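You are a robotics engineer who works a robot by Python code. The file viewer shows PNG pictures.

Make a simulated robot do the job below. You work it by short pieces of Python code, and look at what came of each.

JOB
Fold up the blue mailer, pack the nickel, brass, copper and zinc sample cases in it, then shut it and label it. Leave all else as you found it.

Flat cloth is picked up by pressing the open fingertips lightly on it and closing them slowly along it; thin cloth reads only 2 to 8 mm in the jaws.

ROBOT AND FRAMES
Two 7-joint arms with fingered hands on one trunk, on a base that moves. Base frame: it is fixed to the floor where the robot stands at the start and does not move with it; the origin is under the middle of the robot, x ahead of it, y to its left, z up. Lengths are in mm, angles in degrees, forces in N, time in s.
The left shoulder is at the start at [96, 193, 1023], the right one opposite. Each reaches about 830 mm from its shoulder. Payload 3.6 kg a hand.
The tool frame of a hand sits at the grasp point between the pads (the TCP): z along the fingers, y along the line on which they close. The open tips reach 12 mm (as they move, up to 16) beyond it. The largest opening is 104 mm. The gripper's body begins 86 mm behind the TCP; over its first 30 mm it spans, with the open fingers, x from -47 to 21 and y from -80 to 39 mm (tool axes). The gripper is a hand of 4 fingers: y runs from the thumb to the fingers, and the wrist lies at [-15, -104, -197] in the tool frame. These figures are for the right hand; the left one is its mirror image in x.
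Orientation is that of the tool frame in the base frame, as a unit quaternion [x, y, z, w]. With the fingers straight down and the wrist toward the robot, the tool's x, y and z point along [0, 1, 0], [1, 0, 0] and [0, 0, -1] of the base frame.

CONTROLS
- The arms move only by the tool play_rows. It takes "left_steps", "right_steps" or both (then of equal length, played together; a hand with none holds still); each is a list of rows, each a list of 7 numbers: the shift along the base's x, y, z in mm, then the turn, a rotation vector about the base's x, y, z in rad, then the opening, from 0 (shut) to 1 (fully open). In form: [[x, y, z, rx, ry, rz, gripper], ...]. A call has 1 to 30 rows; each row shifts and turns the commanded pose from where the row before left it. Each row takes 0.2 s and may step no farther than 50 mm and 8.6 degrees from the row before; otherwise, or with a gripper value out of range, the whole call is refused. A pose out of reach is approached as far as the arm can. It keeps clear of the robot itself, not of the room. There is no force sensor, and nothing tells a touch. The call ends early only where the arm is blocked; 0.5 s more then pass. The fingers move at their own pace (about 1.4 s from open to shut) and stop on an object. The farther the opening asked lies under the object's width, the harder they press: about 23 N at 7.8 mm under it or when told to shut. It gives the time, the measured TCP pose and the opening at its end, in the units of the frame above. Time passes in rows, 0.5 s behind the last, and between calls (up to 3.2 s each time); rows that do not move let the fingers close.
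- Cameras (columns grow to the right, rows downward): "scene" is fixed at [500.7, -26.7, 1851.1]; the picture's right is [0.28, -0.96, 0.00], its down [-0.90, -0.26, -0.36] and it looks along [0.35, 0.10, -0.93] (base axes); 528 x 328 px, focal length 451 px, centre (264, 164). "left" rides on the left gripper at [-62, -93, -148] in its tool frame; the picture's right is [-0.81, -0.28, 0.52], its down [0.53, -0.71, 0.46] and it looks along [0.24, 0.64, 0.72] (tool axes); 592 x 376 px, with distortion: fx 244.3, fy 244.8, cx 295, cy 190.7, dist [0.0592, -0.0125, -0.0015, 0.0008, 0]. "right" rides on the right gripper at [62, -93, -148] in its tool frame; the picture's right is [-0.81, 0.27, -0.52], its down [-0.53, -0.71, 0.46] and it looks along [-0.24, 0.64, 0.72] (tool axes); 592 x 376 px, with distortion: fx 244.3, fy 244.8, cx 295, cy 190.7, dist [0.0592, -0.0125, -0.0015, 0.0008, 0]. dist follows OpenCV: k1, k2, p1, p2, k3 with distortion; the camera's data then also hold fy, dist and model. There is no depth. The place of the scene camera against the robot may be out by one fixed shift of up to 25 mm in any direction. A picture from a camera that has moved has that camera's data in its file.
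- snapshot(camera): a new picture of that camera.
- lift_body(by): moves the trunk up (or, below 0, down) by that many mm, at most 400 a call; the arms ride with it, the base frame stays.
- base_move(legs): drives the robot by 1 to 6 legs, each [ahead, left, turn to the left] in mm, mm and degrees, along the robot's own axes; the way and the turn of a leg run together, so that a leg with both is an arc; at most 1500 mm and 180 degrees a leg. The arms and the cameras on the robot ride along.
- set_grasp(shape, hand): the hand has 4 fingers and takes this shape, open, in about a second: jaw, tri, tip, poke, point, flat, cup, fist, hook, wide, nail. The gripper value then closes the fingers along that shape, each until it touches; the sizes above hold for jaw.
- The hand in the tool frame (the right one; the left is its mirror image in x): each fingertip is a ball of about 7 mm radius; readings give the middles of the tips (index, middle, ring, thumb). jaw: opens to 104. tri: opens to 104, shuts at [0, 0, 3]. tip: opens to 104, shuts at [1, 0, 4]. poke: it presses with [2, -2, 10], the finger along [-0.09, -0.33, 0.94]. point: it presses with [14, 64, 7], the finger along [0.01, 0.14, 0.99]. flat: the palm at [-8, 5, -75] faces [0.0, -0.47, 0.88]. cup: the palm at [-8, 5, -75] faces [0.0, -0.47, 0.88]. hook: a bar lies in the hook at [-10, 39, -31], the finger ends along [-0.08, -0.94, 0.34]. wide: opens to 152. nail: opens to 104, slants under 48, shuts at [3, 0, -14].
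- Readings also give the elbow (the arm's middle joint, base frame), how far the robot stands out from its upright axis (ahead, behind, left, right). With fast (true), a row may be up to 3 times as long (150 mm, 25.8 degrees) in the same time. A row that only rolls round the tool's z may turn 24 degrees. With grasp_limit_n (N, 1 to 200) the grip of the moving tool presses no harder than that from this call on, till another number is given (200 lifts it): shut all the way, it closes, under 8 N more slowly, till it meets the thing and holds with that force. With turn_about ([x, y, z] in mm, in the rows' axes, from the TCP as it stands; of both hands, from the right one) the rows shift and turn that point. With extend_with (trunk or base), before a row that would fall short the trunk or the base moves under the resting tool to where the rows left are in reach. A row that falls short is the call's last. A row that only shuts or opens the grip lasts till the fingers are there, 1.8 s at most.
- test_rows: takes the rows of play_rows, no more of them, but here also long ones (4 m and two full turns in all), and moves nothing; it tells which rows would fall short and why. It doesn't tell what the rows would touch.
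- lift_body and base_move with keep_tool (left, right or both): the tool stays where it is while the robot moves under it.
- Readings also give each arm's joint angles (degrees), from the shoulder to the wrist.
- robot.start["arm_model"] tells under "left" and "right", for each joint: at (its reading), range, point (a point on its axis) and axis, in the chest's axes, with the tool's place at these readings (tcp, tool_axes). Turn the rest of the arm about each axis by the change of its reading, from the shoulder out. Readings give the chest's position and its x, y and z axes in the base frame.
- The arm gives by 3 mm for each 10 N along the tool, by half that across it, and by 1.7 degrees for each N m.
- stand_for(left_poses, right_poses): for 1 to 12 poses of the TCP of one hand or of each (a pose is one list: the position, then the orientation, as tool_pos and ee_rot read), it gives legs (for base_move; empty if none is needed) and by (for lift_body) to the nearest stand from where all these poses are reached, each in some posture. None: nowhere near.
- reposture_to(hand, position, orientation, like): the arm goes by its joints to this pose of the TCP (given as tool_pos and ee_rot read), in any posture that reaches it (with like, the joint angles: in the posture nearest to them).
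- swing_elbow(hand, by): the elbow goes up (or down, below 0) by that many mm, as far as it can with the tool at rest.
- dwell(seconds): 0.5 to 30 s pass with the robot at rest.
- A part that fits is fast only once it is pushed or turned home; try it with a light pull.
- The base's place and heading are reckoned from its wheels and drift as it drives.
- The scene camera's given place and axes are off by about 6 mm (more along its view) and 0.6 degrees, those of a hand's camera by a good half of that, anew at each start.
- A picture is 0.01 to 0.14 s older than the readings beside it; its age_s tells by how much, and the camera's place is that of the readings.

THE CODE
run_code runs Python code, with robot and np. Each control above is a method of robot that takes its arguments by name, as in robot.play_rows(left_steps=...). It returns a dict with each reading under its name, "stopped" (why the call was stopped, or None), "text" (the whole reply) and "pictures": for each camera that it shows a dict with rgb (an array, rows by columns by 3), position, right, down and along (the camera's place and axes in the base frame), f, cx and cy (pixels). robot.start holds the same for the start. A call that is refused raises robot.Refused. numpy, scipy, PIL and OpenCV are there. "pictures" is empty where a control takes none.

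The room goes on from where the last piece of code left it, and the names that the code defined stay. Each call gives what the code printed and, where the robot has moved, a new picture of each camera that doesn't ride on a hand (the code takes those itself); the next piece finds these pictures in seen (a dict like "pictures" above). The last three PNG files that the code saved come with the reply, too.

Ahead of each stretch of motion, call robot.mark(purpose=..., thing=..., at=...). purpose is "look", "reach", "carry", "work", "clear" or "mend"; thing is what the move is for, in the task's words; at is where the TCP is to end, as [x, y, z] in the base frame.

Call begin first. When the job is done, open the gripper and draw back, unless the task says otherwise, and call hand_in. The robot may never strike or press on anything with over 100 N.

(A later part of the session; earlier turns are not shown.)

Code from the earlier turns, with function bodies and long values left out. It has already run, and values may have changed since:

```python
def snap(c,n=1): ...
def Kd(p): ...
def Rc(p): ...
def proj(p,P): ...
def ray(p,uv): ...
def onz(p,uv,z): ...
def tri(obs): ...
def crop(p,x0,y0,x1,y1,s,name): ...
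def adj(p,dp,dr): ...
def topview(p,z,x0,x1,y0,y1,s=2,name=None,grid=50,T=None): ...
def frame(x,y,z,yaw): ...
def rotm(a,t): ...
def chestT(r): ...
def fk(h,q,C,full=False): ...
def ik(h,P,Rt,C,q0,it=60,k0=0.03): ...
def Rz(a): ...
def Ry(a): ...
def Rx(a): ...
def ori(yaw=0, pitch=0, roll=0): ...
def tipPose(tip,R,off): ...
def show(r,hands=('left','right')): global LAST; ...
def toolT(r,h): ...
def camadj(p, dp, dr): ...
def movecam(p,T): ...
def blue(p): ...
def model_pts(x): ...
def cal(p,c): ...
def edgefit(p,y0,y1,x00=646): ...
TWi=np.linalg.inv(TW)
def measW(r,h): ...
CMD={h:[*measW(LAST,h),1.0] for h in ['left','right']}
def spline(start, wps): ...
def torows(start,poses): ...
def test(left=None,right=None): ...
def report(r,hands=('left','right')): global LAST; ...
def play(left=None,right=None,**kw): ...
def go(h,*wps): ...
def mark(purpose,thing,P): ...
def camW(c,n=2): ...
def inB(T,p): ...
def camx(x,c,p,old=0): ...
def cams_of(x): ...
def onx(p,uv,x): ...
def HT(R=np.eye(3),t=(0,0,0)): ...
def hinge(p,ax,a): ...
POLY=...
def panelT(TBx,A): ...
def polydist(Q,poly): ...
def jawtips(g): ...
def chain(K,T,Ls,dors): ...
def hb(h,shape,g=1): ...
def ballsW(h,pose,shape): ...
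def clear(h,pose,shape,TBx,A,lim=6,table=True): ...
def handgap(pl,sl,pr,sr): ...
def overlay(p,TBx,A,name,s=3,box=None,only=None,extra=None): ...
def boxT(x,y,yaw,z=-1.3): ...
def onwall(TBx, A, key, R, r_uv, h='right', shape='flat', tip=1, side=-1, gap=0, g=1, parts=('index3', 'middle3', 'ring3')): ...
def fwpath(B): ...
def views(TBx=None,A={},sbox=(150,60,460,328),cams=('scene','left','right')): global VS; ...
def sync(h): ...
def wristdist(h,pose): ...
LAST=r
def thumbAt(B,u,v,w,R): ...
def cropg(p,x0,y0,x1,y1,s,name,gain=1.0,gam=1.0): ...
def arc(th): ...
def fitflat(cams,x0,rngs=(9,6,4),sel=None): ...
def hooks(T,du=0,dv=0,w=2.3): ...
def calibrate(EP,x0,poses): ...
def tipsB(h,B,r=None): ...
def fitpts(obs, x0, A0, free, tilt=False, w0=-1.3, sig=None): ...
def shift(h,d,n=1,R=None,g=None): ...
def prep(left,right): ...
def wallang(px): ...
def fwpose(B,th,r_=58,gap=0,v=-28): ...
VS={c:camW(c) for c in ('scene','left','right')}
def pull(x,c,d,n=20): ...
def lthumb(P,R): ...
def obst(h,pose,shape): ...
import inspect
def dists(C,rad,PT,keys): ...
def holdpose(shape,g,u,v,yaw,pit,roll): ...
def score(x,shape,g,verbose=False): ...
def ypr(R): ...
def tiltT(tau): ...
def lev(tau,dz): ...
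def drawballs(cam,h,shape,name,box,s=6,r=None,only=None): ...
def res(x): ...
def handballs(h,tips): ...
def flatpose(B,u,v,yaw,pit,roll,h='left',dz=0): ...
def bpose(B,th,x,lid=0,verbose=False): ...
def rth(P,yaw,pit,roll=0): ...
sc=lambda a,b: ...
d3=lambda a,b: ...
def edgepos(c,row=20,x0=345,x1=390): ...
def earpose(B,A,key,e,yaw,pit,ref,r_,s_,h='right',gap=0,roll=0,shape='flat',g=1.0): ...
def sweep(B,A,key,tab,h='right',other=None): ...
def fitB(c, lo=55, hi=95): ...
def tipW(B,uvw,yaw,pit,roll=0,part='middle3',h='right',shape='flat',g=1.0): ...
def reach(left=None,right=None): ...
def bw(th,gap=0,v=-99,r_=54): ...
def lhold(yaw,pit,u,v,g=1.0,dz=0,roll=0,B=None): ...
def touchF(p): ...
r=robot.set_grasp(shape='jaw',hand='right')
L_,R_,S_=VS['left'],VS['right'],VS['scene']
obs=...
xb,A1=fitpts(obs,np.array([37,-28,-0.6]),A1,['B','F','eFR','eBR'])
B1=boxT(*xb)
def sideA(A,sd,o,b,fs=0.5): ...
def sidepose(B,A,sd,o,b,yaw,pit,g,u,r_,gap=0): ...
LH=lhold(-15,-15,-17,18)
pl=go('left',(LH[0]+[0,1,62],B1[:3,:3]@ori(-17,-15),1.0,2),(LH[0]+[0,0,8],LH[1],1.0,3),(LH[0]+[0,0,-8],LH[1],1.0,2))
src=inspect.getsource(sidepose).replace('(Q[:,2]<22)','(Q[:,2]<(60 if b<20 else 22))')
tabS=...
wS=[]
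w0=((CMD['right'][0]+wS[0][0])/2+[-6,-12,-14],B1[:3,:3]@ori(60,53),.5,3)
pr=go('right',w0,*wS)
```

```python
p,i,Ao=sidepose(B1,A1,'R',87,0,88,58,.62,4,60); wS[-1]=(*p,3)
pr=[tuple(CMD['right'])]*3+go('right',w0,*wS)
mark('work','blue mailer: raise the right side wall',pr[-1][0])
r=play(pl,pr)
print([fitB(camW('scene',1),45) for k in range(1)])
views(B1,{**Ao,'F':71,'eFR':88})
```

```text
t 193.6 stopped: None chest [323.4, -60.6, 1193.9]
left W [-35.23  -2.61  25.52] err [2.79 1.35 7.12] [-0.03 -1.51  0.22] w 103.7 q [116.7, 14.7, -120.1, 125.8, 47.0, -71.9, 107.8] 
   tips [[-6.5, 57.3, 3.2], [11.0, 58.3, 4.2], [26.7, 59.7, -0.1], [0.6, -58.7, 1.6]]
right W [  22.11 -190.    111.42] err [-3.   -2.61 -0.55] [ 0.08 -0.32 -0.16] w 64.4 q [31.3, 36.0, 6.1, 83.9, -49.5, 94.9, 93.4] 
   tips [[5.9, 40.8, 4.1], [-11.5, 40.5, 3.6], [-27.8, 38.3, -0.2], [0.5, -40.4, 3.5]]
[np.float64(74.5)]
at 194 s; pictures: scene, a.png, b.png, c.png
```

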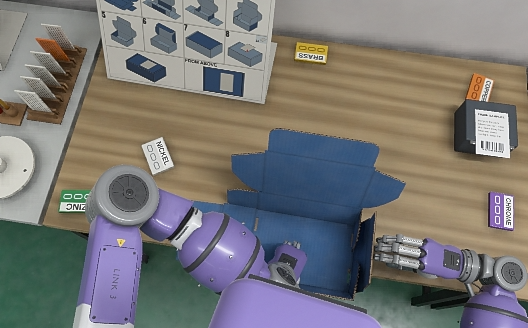

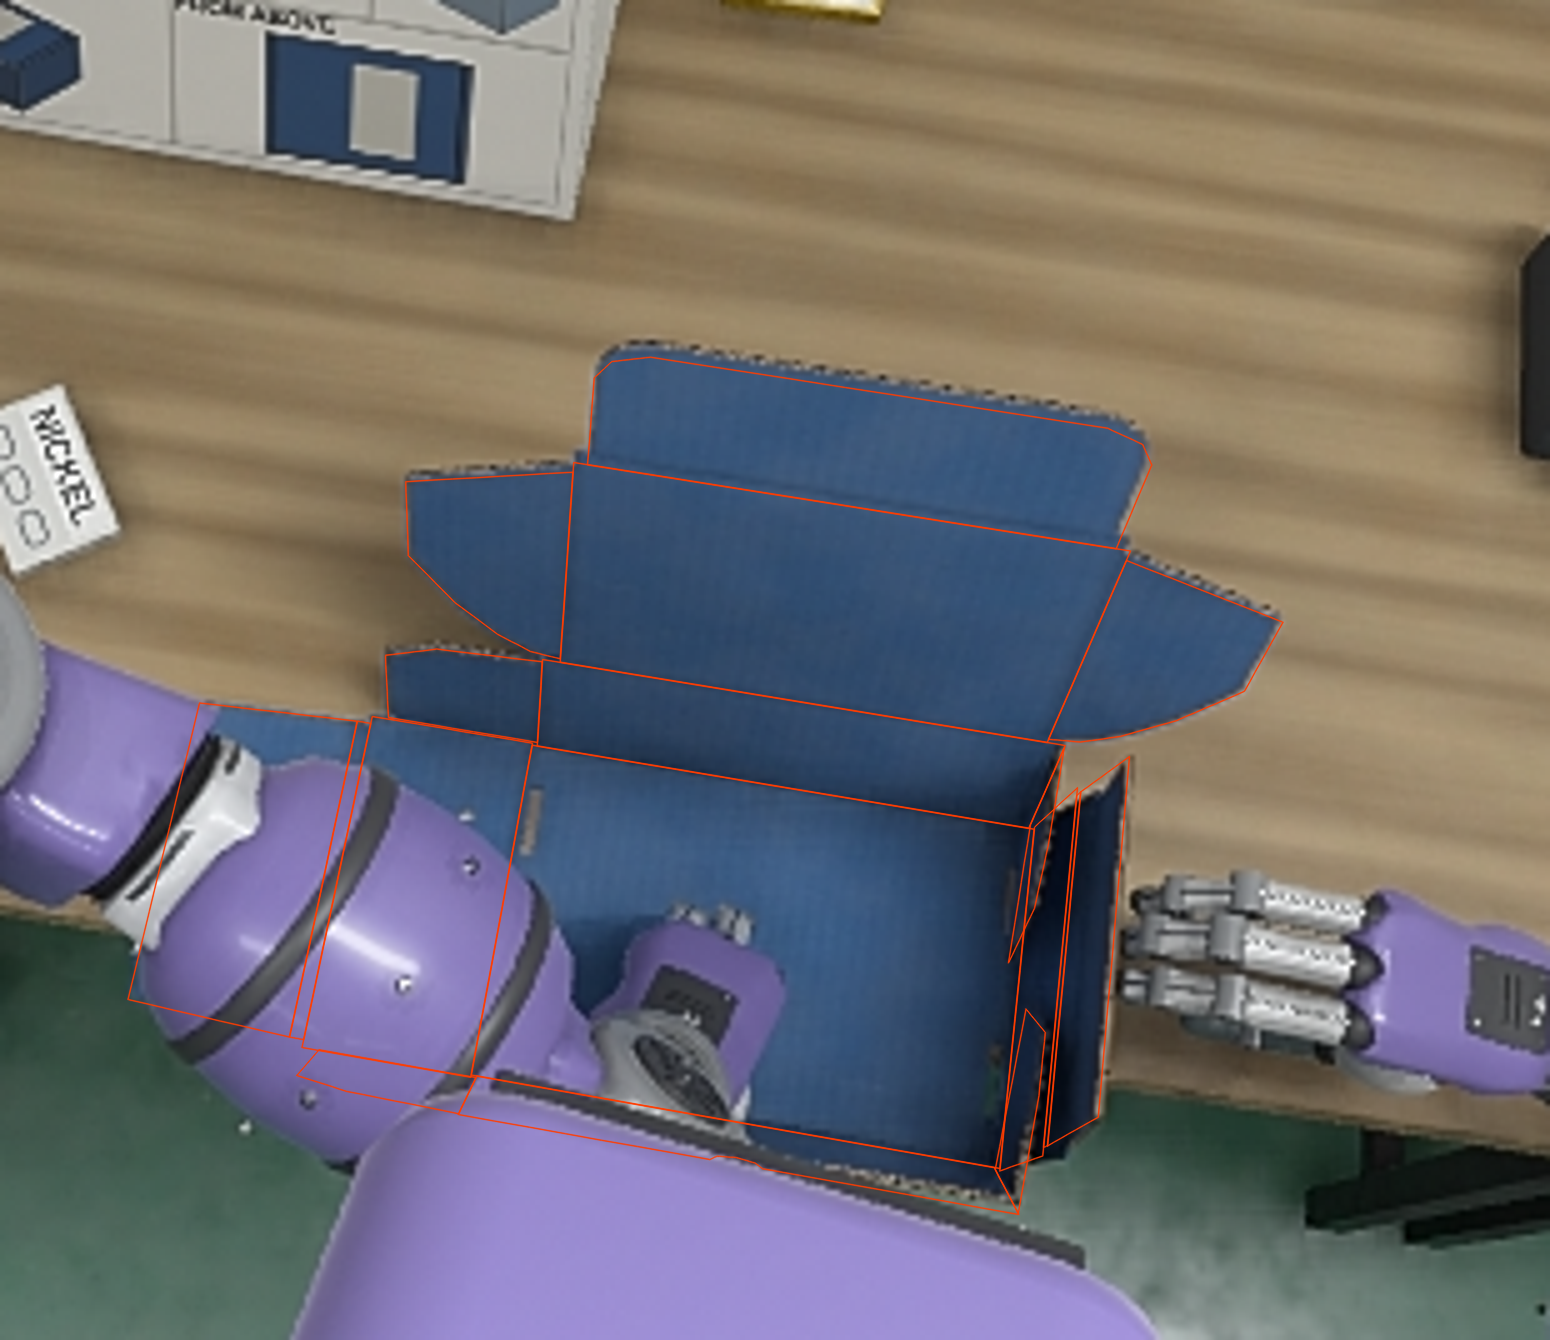

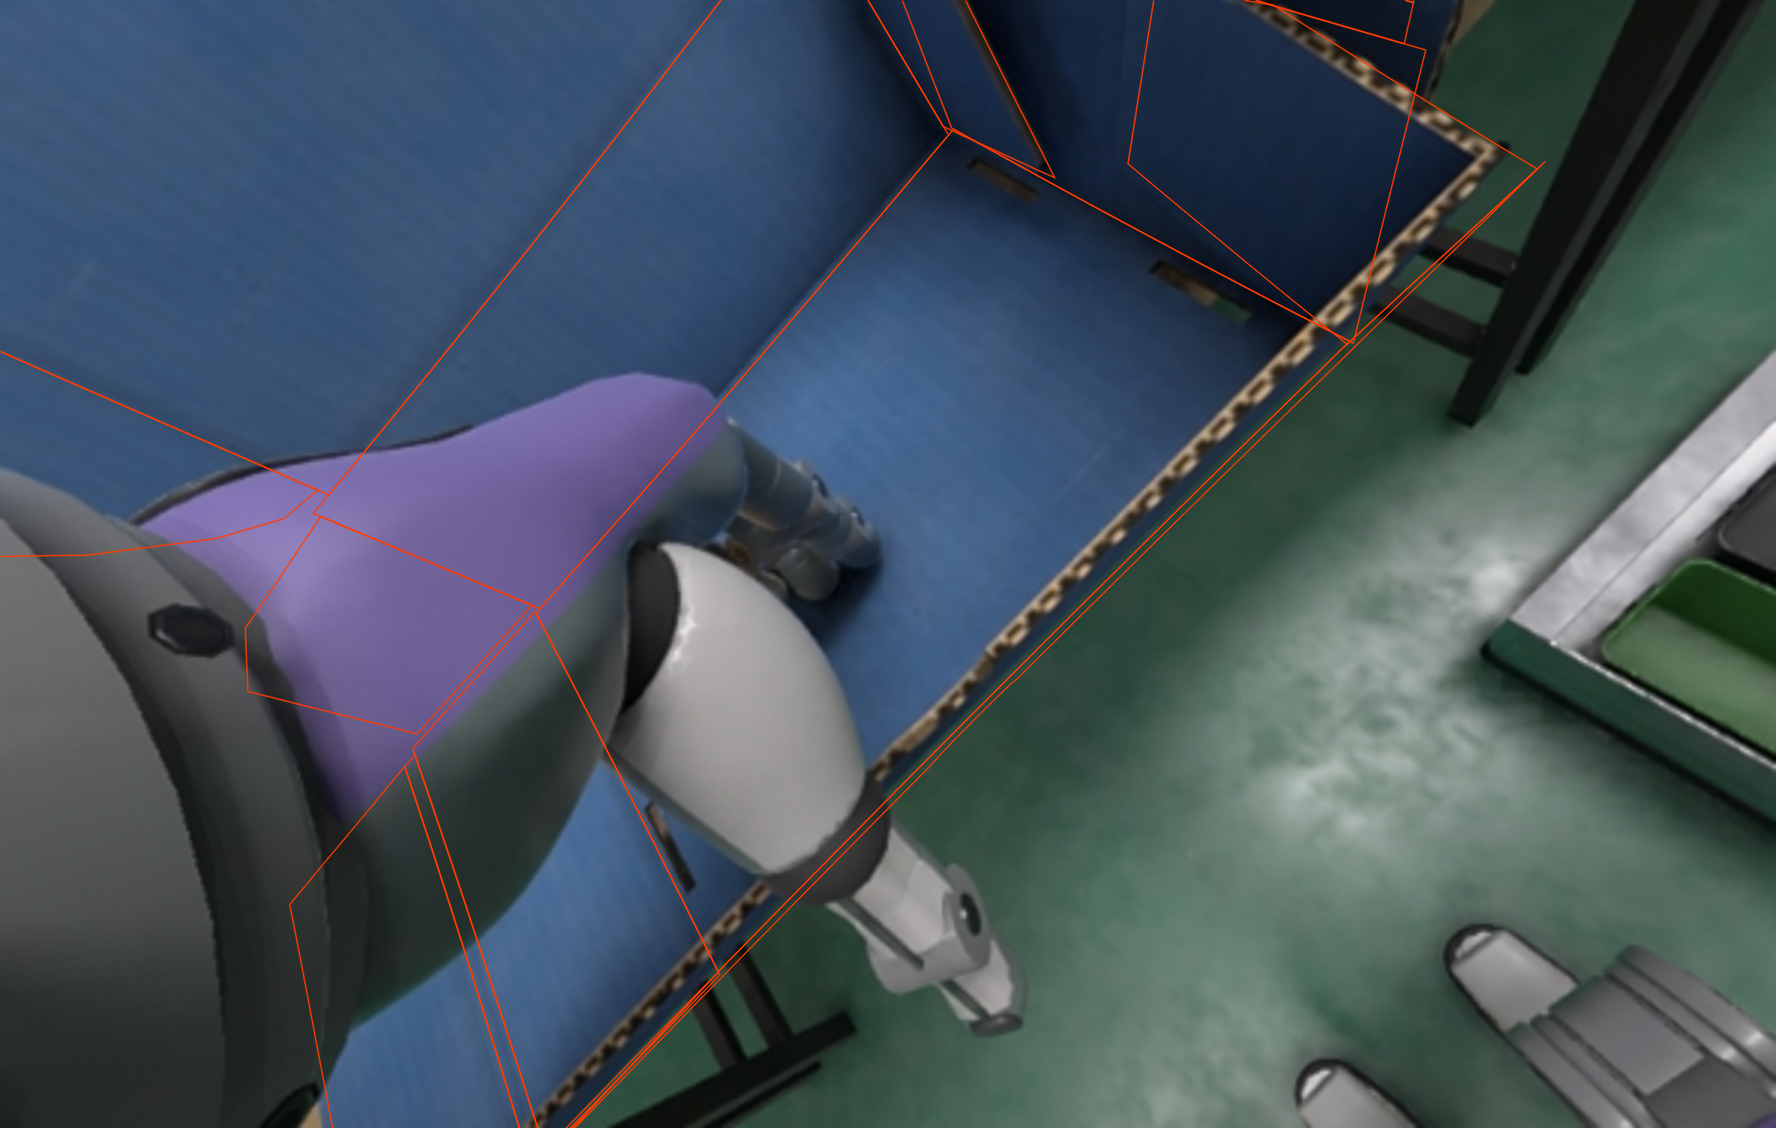

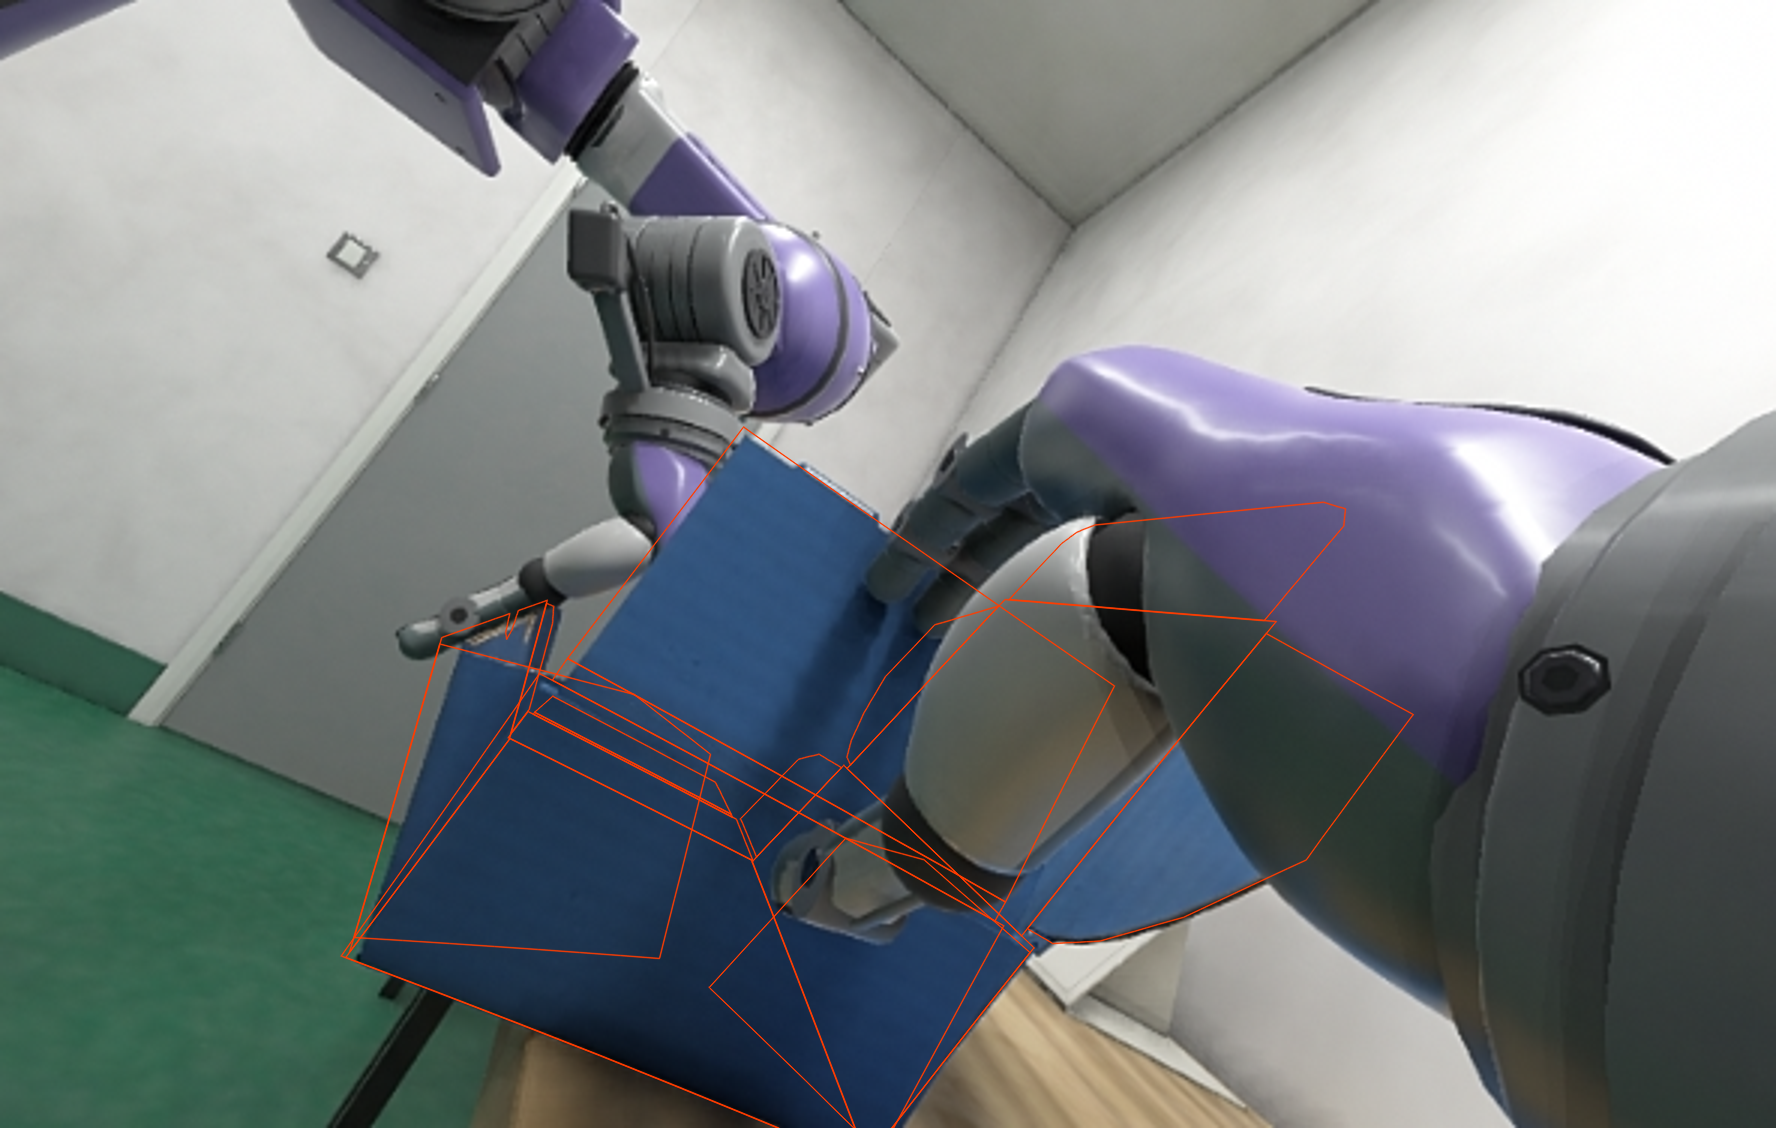

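```python
L_,R_,S_=VS['left'],VS['right'],VS['scene']
def ontoolx(cam,px,h,x=0):
    P,R=measW(LAST,h); v=ray(cam,px)[0]; n=R[:,0]; t=(x-(cam['position']-P)@n)/(v@n); return ((cam['position']+t*v-P)@R).round(1)
for nm_,px in (('tip',(415,640)),('IP',(462,613)),('MCP',(535,580)),('ball',(600,553))): print('L thumb from right cam',nm_,ontoolx(R_,d3(*px),'left'))
for nm_,px in (('tip',(990,995)),('IP',(935,935)),('MCP',(830,840)),('ball',(745,700))): print('L thumb from left cam',nm_,ontoolx(L_,d3(*px),'left'))
for nm_,px in (('IP',(830,885)),('MCP',(955,835)),('ball',(1030,700))): print('R thumb from right cam',nm_,ontoolx(R_,d3(*px),'right'))
obs=[(L_,'base',(-57,-108.8,1.5),d3(1245,322)),(L_,'base',(57,-108.8,1.5),d3(968,166)),(L_,'F',(-154.7,-116.5,0),d3(1500,145)),(L_,'F',(-154.7,-11,0),d3(1003,648)),(R_,'base',(-78.5,-119,-1.5),d3(357,960)),(R_,'iR',(-71,-279,-1.5),d3(745,437)),(R_,'oR',(-78.5,-196.5,-1.5),d3(536,688)),(R_,'F',(-154.7,-116.5,-1.5),d3(459,651)),
 (S_,'iR',(71,-279,0),sc(1130,762)),(S_,'iR',(-71,-279,0),sc(1100,1117)),(S_,'dL',(274.5,176,0),sc(405,474)),(S_,'eBL',(136.5,188.3,0),sc(386,650)),(S_,'dR',(274.5,-176,0),sc(1279,617)),(S_,'iL',(71,279,0),sc(200,704))]
xb,A2=fitpts(obs,np.array([35.4,-27.1,-0.9]),{**A1,'oR':84,'iR':5,'F':76},['B','F','oR','iR'])
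drawballs(R_,'left','jaw','a.png',(110,130,260,250),s=8)
```

```text
L thumb from right cam tip [ -0.  -63.5   3.3]
L thumb from right cam IP [ -0.  -59.  -17.5]
L thumb from right cam MCP [ -0.  -48.8 -48.4]
L thumb from right cam ball [  0.  -38.4 -76.3]
L thumb from left cam tip [ -0.  -63.9   3.3]
L thumb from left cam IP [ -0.  -54.5 -12.9]
L thumb from left cam MCP [ -0.  -42.  -42.4]
L thumb from left cam ball [ -0.  -20.1 -59.4]
R thumb from right cam IP [ -0.  -43.9  -9.7]
R thumb from right cam MCP [ -0.  -42.6 -50. ]
R thumb from right cam ball [  0.  -23.1 -63. ]
pose [37.29, -27.35, -0.88] {'B': 75.1, 'F': 74.1, 'oR': 78.7, 'iR': 17.3} res [-1.3, 1.7, -1.0, 0.9, 2.0, -1.6, -3.2, 0.9, -4.1, 1.8, 0.6, -0.8, -0.0, 0.8, 0.5, -2.6, -0.1, -1.8, -0.3, -0.9, 0.4, 0.3, 0.1, 0.1, 0.9, -0.2, 0.1, -1.0]
at 194 s; pictures: a.png
```

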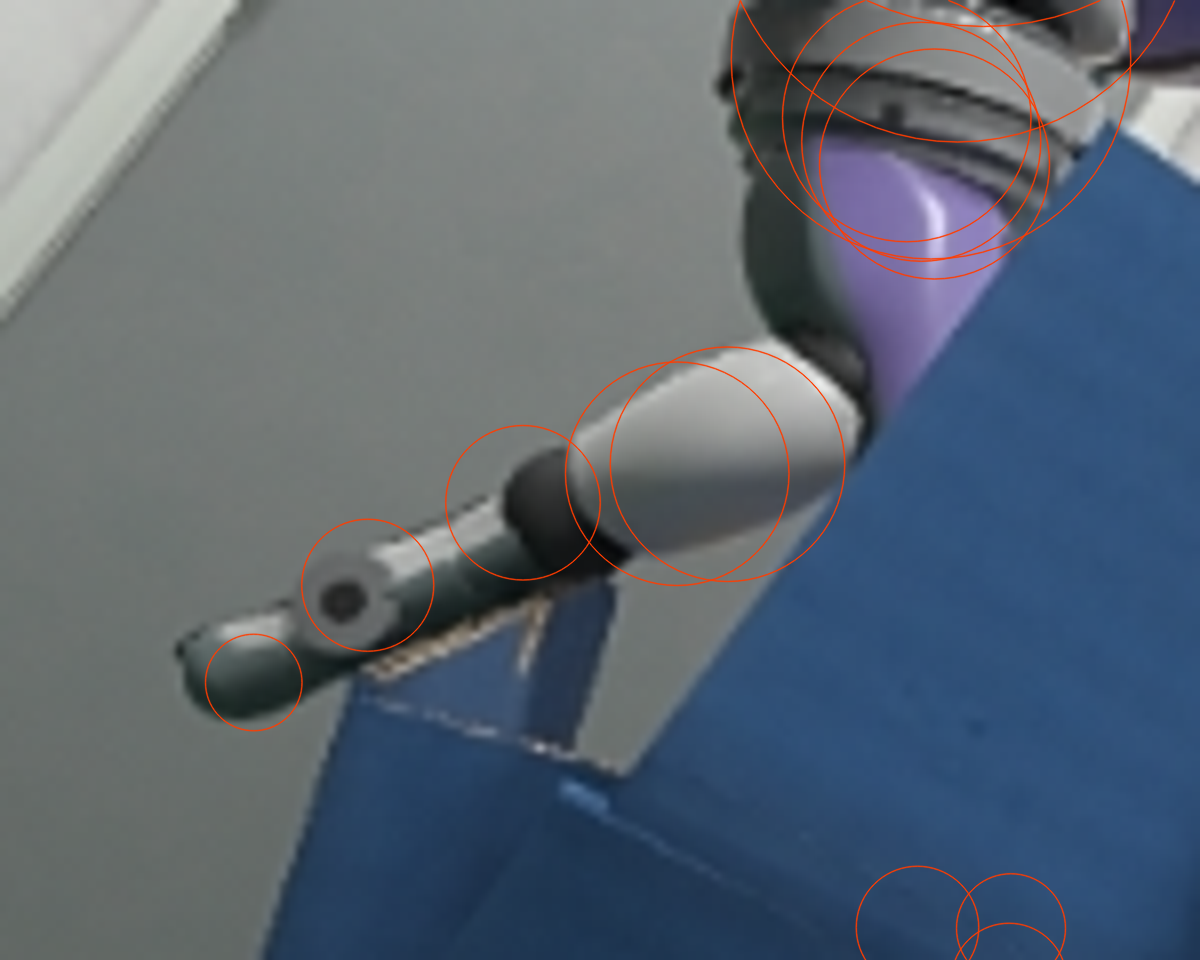

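```python
Bold=B1.copy(); B1=boxT(*xb); A1={**A2}
def rollpose(B,A,sd,o,b,r_,hT,tgap=0,fgap=0,u=-4,yaw=90,fs=0.5):
    h='right' if sd=='R' else 'left'; sg=-1 if sd=='R' else 1
    Ao=sideA(A,sd,o,b,fs); PT=panelT(np.eye(4),Ao)
    Fp=inB(PT['i'+sd],[0,sg*(203+r_),-8.5-fgap]); Tp=inB(PT['o'+sd],[0,sg*(119+hT),-9.5-tgap])
    d=Fp-Tp; dist=np.hypot(d[1],d[2]); g=float(np.clip((dist-15)/103,0,1)); t=jawtips(g)
    dv=(t[0]+t[1])/2-t[3]
    pit=np.degrees(np.arctan2(d[2],-sg*d[1]))+np.degrees(np.arctan2(dv[2],dv[1]))
    R=ori(-sg*yaw,pit); tt=t[3]*[1 if h=='right' else -1,1,1]; P=Tp-R@tt; P[0]=u
    return (inB(B,P),B[:3,:3]@R,g),pit,Ao
def gsteps(path,g0,mn=0.034):
    out=[];last=g0
    for k,(P,R,g) in enumerate(path):
        if abs(g-last)>=mn: last=g
        out.append((P,R,last))
    return out
tabR=[(86,36,54,58,9,3),(89,62,53,52,0,3),(90,88,52,48,0,3),(90,110,50,46,0,3),(90,135,47,45,0,3),(90,160,44,43,0,3),(90,178,42,41,0,2)]
wR=[]
for o,b,r_,hT,tg,n in tabR:
    p,pit,Ao=rollpose(B1,A1,'R',o,b,r_,hT,tg); wR.append((*p,n))
    print(b,p[0].round(0),round(pit),round(p[2],2),wristdist('right',p),clear('right',p,'jaw',B1,{**Ao,'F':87,'eFR':90},lim=8),handgap(lhold(-44,-15,-17,18,B=Bold),'jaw',p,'jaw'))
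lw=[(*lhold(y,-15,-17,18,dz=-8,B=Bold),n) for y,n in ((-28,3),(-41,3))]
pl=go('left',*lw); pr=gsteps(go('right',*wR[:3]),CMD['right'][2])
print([round(p[2],2) for p in pr]); print(reach(pl,pr))
```

```text
36 [  31. -153.   96.] 64 0.7 501 {'iR': (-0.2, 'middle3', 'out')} (105.7, 'index1', 'index3')
62 [  32. -133.   86.] 51 0.67 470 {'eFR': (4.1, 'th3', 'out'), 'oR': (-0.3, 'th3', 'out'), 'iR': (-0.3, 'middle3', 'out')} (77.4, 'index1', 'index3')
88 [  32. -126.   73.] 35 0.62 437 {'eFR': (3.2, 'th3', 'out'), 'oR': (-0.2, 'th3', 'out'), 'iR': (-0.3, 'index3', 'out')} (60.8, 'index1', 'index3')
110 [  32. -125.   63.] 23 0.53 416 {'eFR': (3.3, 'th3', 'out'), 'oR': (-0.0, 'th3', 'out'), 'iR': (-0.3, 'index3', 'out')} (56.6, 'middle1', 'index3')
135 [  32. -129.   53.] 9 0.39 396 {'eFR': (3.3, 'th3', 'out'), 'oR': (0.0, 'th3', 'out'), 'iR': (-0.2, 'index3', 'out')} (54.6, 'middle1', 'middle2')
160 [  32. -136.   45.] -2 0.23 384 {'eFR': (3.2, 'th3', 'out'), 'oR': (0.0, 'th3', 'out'), 'iR': (-0.2, 'index3', 'out')} (54.3, 'middle1', 'middle1')
178 [  32. -142.   41.] -9 0.11 380 {'eFR': (3.2, 'th3', 'out'), 'eBR': (1.4, 'ring3', 'in'), 'oR': (0.0, 'th3', 'out'), 'iR': (-0.1, 'index3', 'out')} (57.8, 'middle1', 'middle1')
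[0.62, 0.67, 0.67, 0.67, 0.67, 0.67, 0.67, 0.67, 0.62]
every row is in reach
at 194 s; pictures: scene
```

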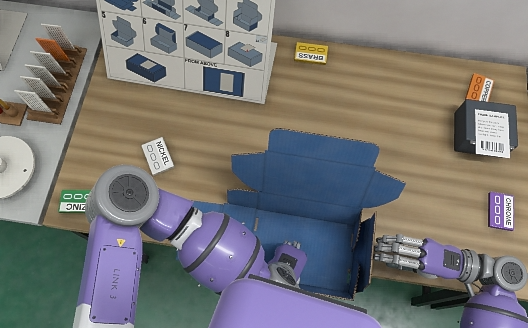

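```python
from scipy.optimize import brentq
def rollg(B,A,sd,o,b,r_,g,tg=0,**kw):
    hT=brentq(lambda x:rollpose(B,A,sd,o,b,r_,x,tg,**kw)[0][2]-g,20,76); return (*rollpose(B,A,sd,o,b,r_,hT,tg,**kw),hT)
wR=[]
for o,b,r_,tg,n in ((85,36,54,17,3),(89,62,52,0,3),(90.5,88,52,0,3)):
    p,pit,Ao,hT=rollg(B1,A1,'R',o,b,r_,0.62,tg); wR.append((p[0],p[1],0.62,n)); print(b,p[0].round(0),round(pit),round(hT))
pr=go('right',*wR)
mark('work','blue mailer: roll the right inner wall over the ears',pr[-1][0])
r=play(pl,pr)
print([fitB(camW('scene',1),45) for k in range(1)])
views(B1,{**Ao,'F':87,'eFR':90})
```

```text
36 [  31. -159.  105.] 53 74
62 [  32. -134.   89.] 48 58
88 [  32. -125.   73.] 34 49
t 195.9 stopped: None chest [323.3, -60.6, 1194.4]
left W [-27.19  22.02  25.52] err [2.95 1.64 7.12] [-0.54 -1.88  0.41] w 96.9 q [122.4, 21.1, -126.5, 126.7, 44.6, -53.7, 82.2] 
   tips [[-6.5, 57.3, 3.2], [11.3, 60.1, 4.0], [26.7, 59.7, -0.1], [0.2, -58.8, 1.4]]
right W [  30.78 -125.68   74.52] err [-1.02 -0.67  1.03] [ 0.52 -0.38  0.  ] w 64.8 q [34.7, 38.4, -6.1, 98.9, -70.8, 82.4, 104.1] 
   tips [[5.0, 39.2, 4.5], [-11.2, 39.1, 4.2], [-27.8, 38.3, -0.2], [0.5, -40.4, 3.5]]
[np.float64(76.25)]
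at 199 s; pictures: scene, a.png, b.png, c.png
```

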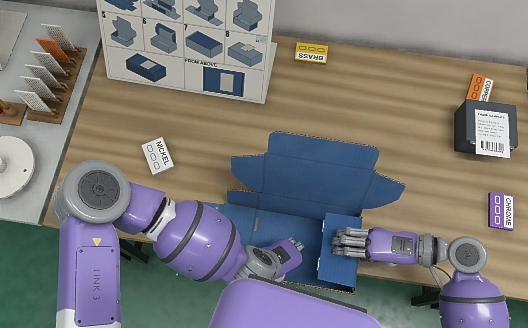

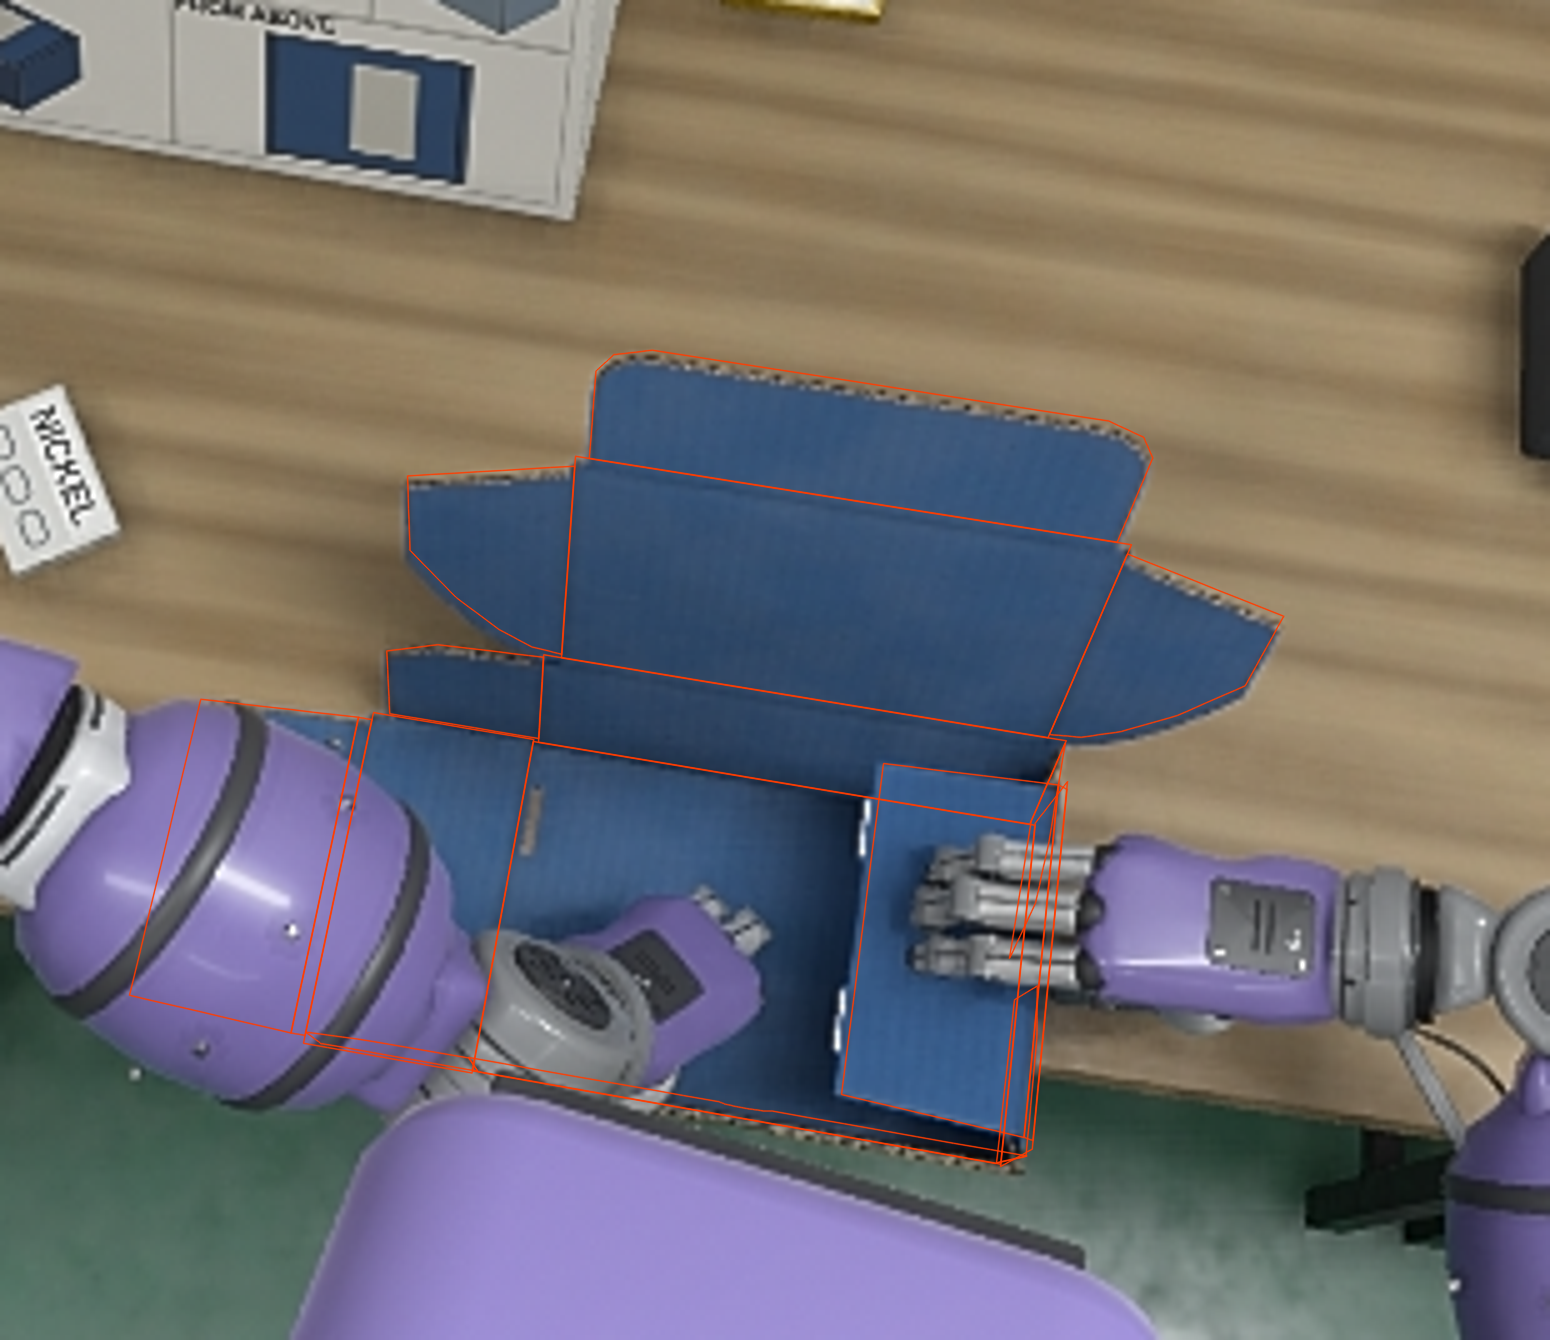

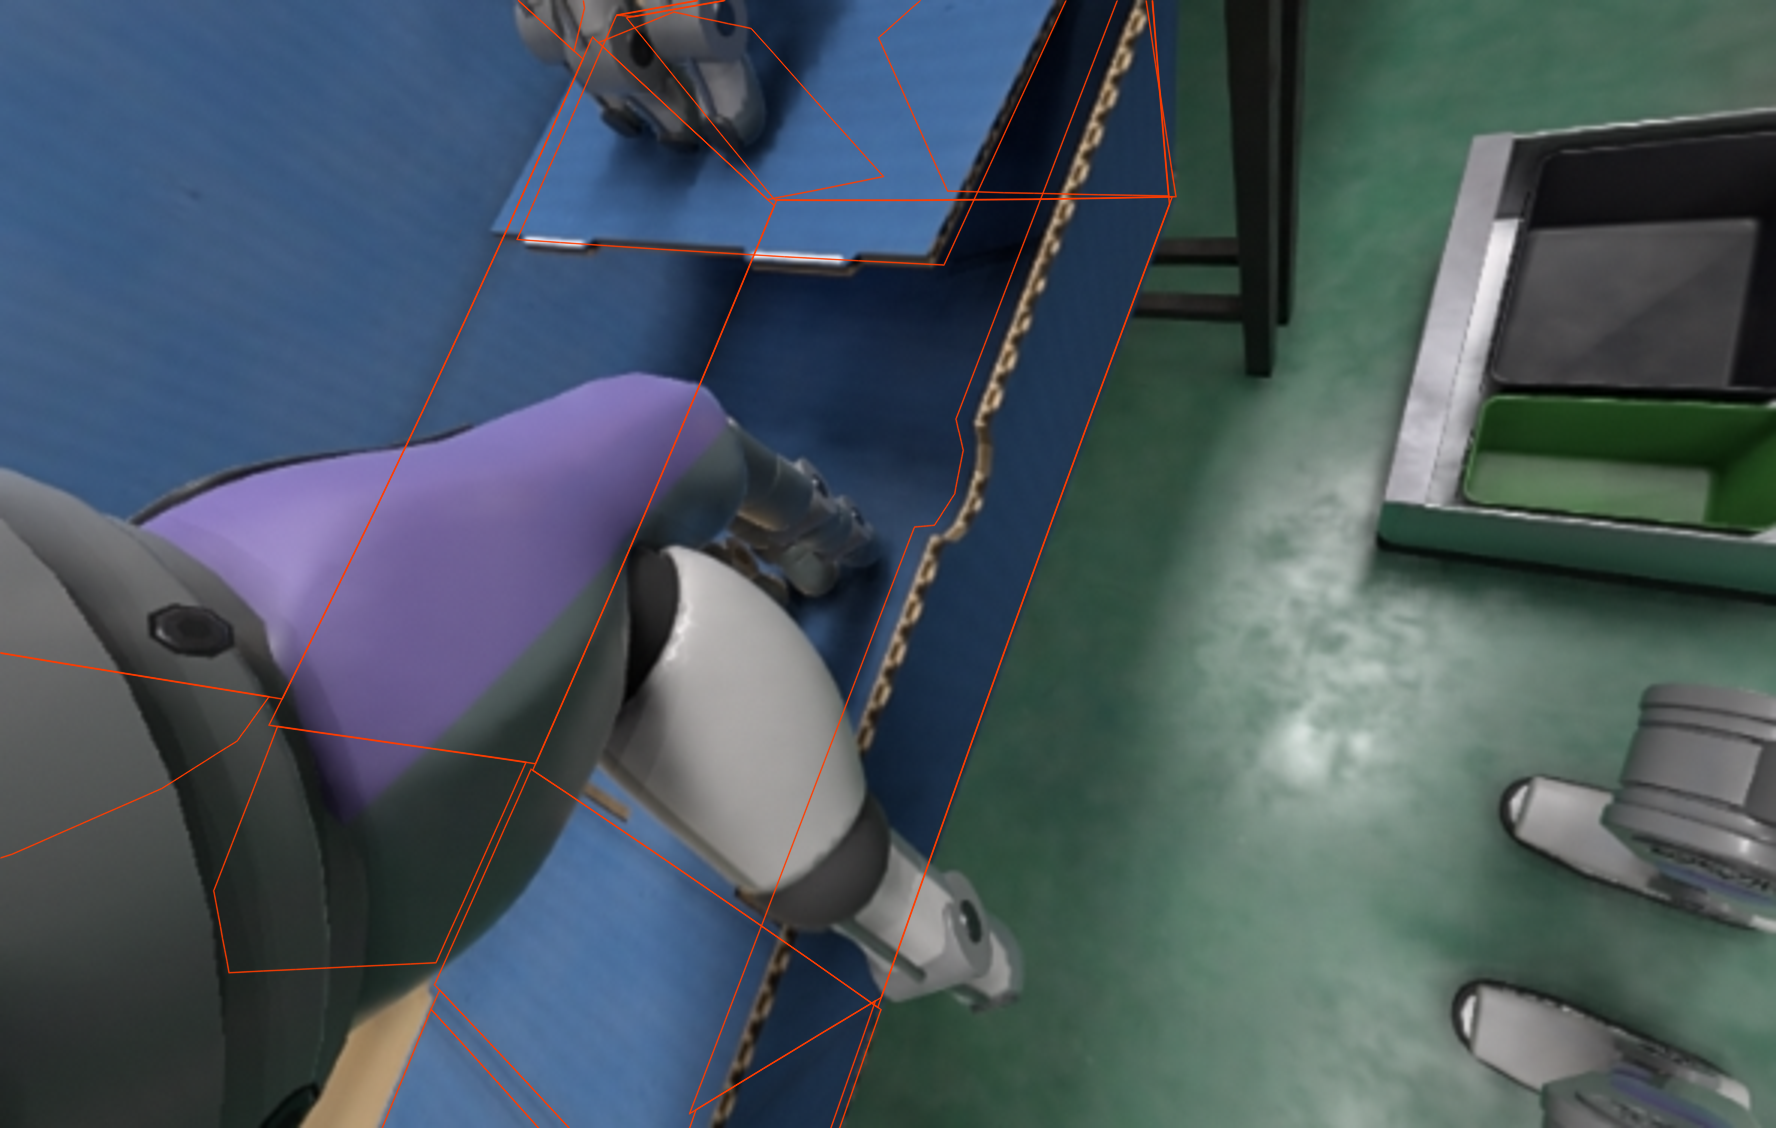

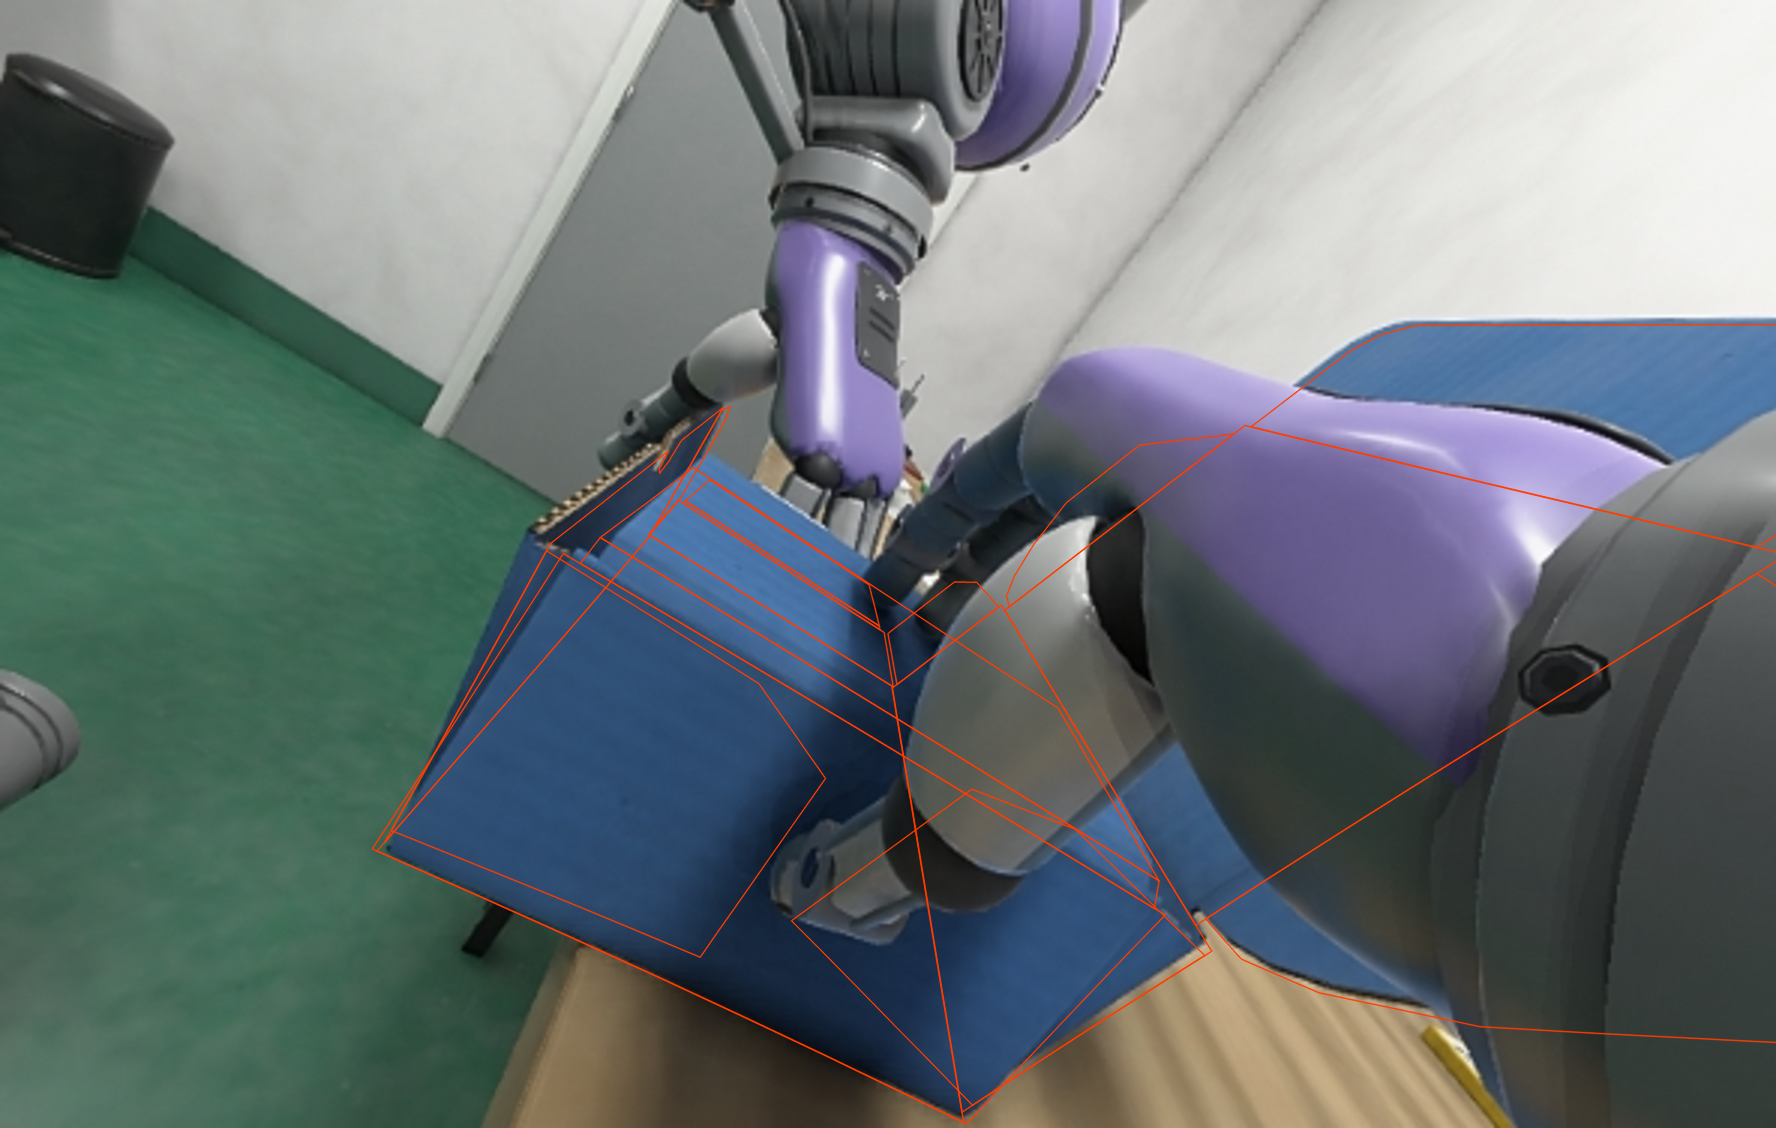

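```python
wR=[]
for o,b,r_,hT,tg,n in ((90.5,106,51,47,0,2),(90.5,125,48,46,0,3)):
    p,pit,Ao=rollpose(B1,A1,'R',o,b,r_,hT,tg); wR.append((*p,n)); print(b,p[0].round(0),round(pit),round(p[2],2))
pr=gsteps(go('right',*wR),CMD['right'][2]); print([round(p[2],2) for p in pr])
r=play(None,pr); report(r,('left',))
bb=fitB(camW('scene',1),45); print(bb)
views(B1,{**Ao,'F':84,'B':bb,'eFR':90,'eBR':92})
```

```text
106 [  32. -124.   65.] 24 0.55
125 [  32. -127.   57.] 14 0.45
[0.62, 0.55, 0.52, 0.48, 0.45]
t 202.7 stopped: None chest [321.5, -58.5, 1195.6]
right W [  32.42 -124.8    70.12] err [ 0.64  1.78 13.44] [ 3.   -1.09  0.09] w 53.4 q [40.3, 42.5, -13.4, 108.2, -85.6, 81.4, 117.7] 
   tips [[6.1, 37.6, 4.2], [-11.0, 36.8, 2.3], [-27.9, 32.8, -0.3], [0.4, -29.2, 3.6]]
t 202.7 stopped: None chest [321.5, -58.5, 1195.6]
left W [-27.16  21.51  25.32] err [2.99 1.13 6.92] [-0.86 -1.73  0.29] w 95.0 q [122.3, 21.1, -126.6, 126.3, 44.6, -53.2, 81.8] 
   tips [[-6.5, 57.3, 3.2], [11.3, 60.1, 4.0], [26.7, 59.7, -0.1], [-1.0, -55.3, 1.6]]
76.75
at 206 s; pictures: scene, a.png, b.png, c.png
```

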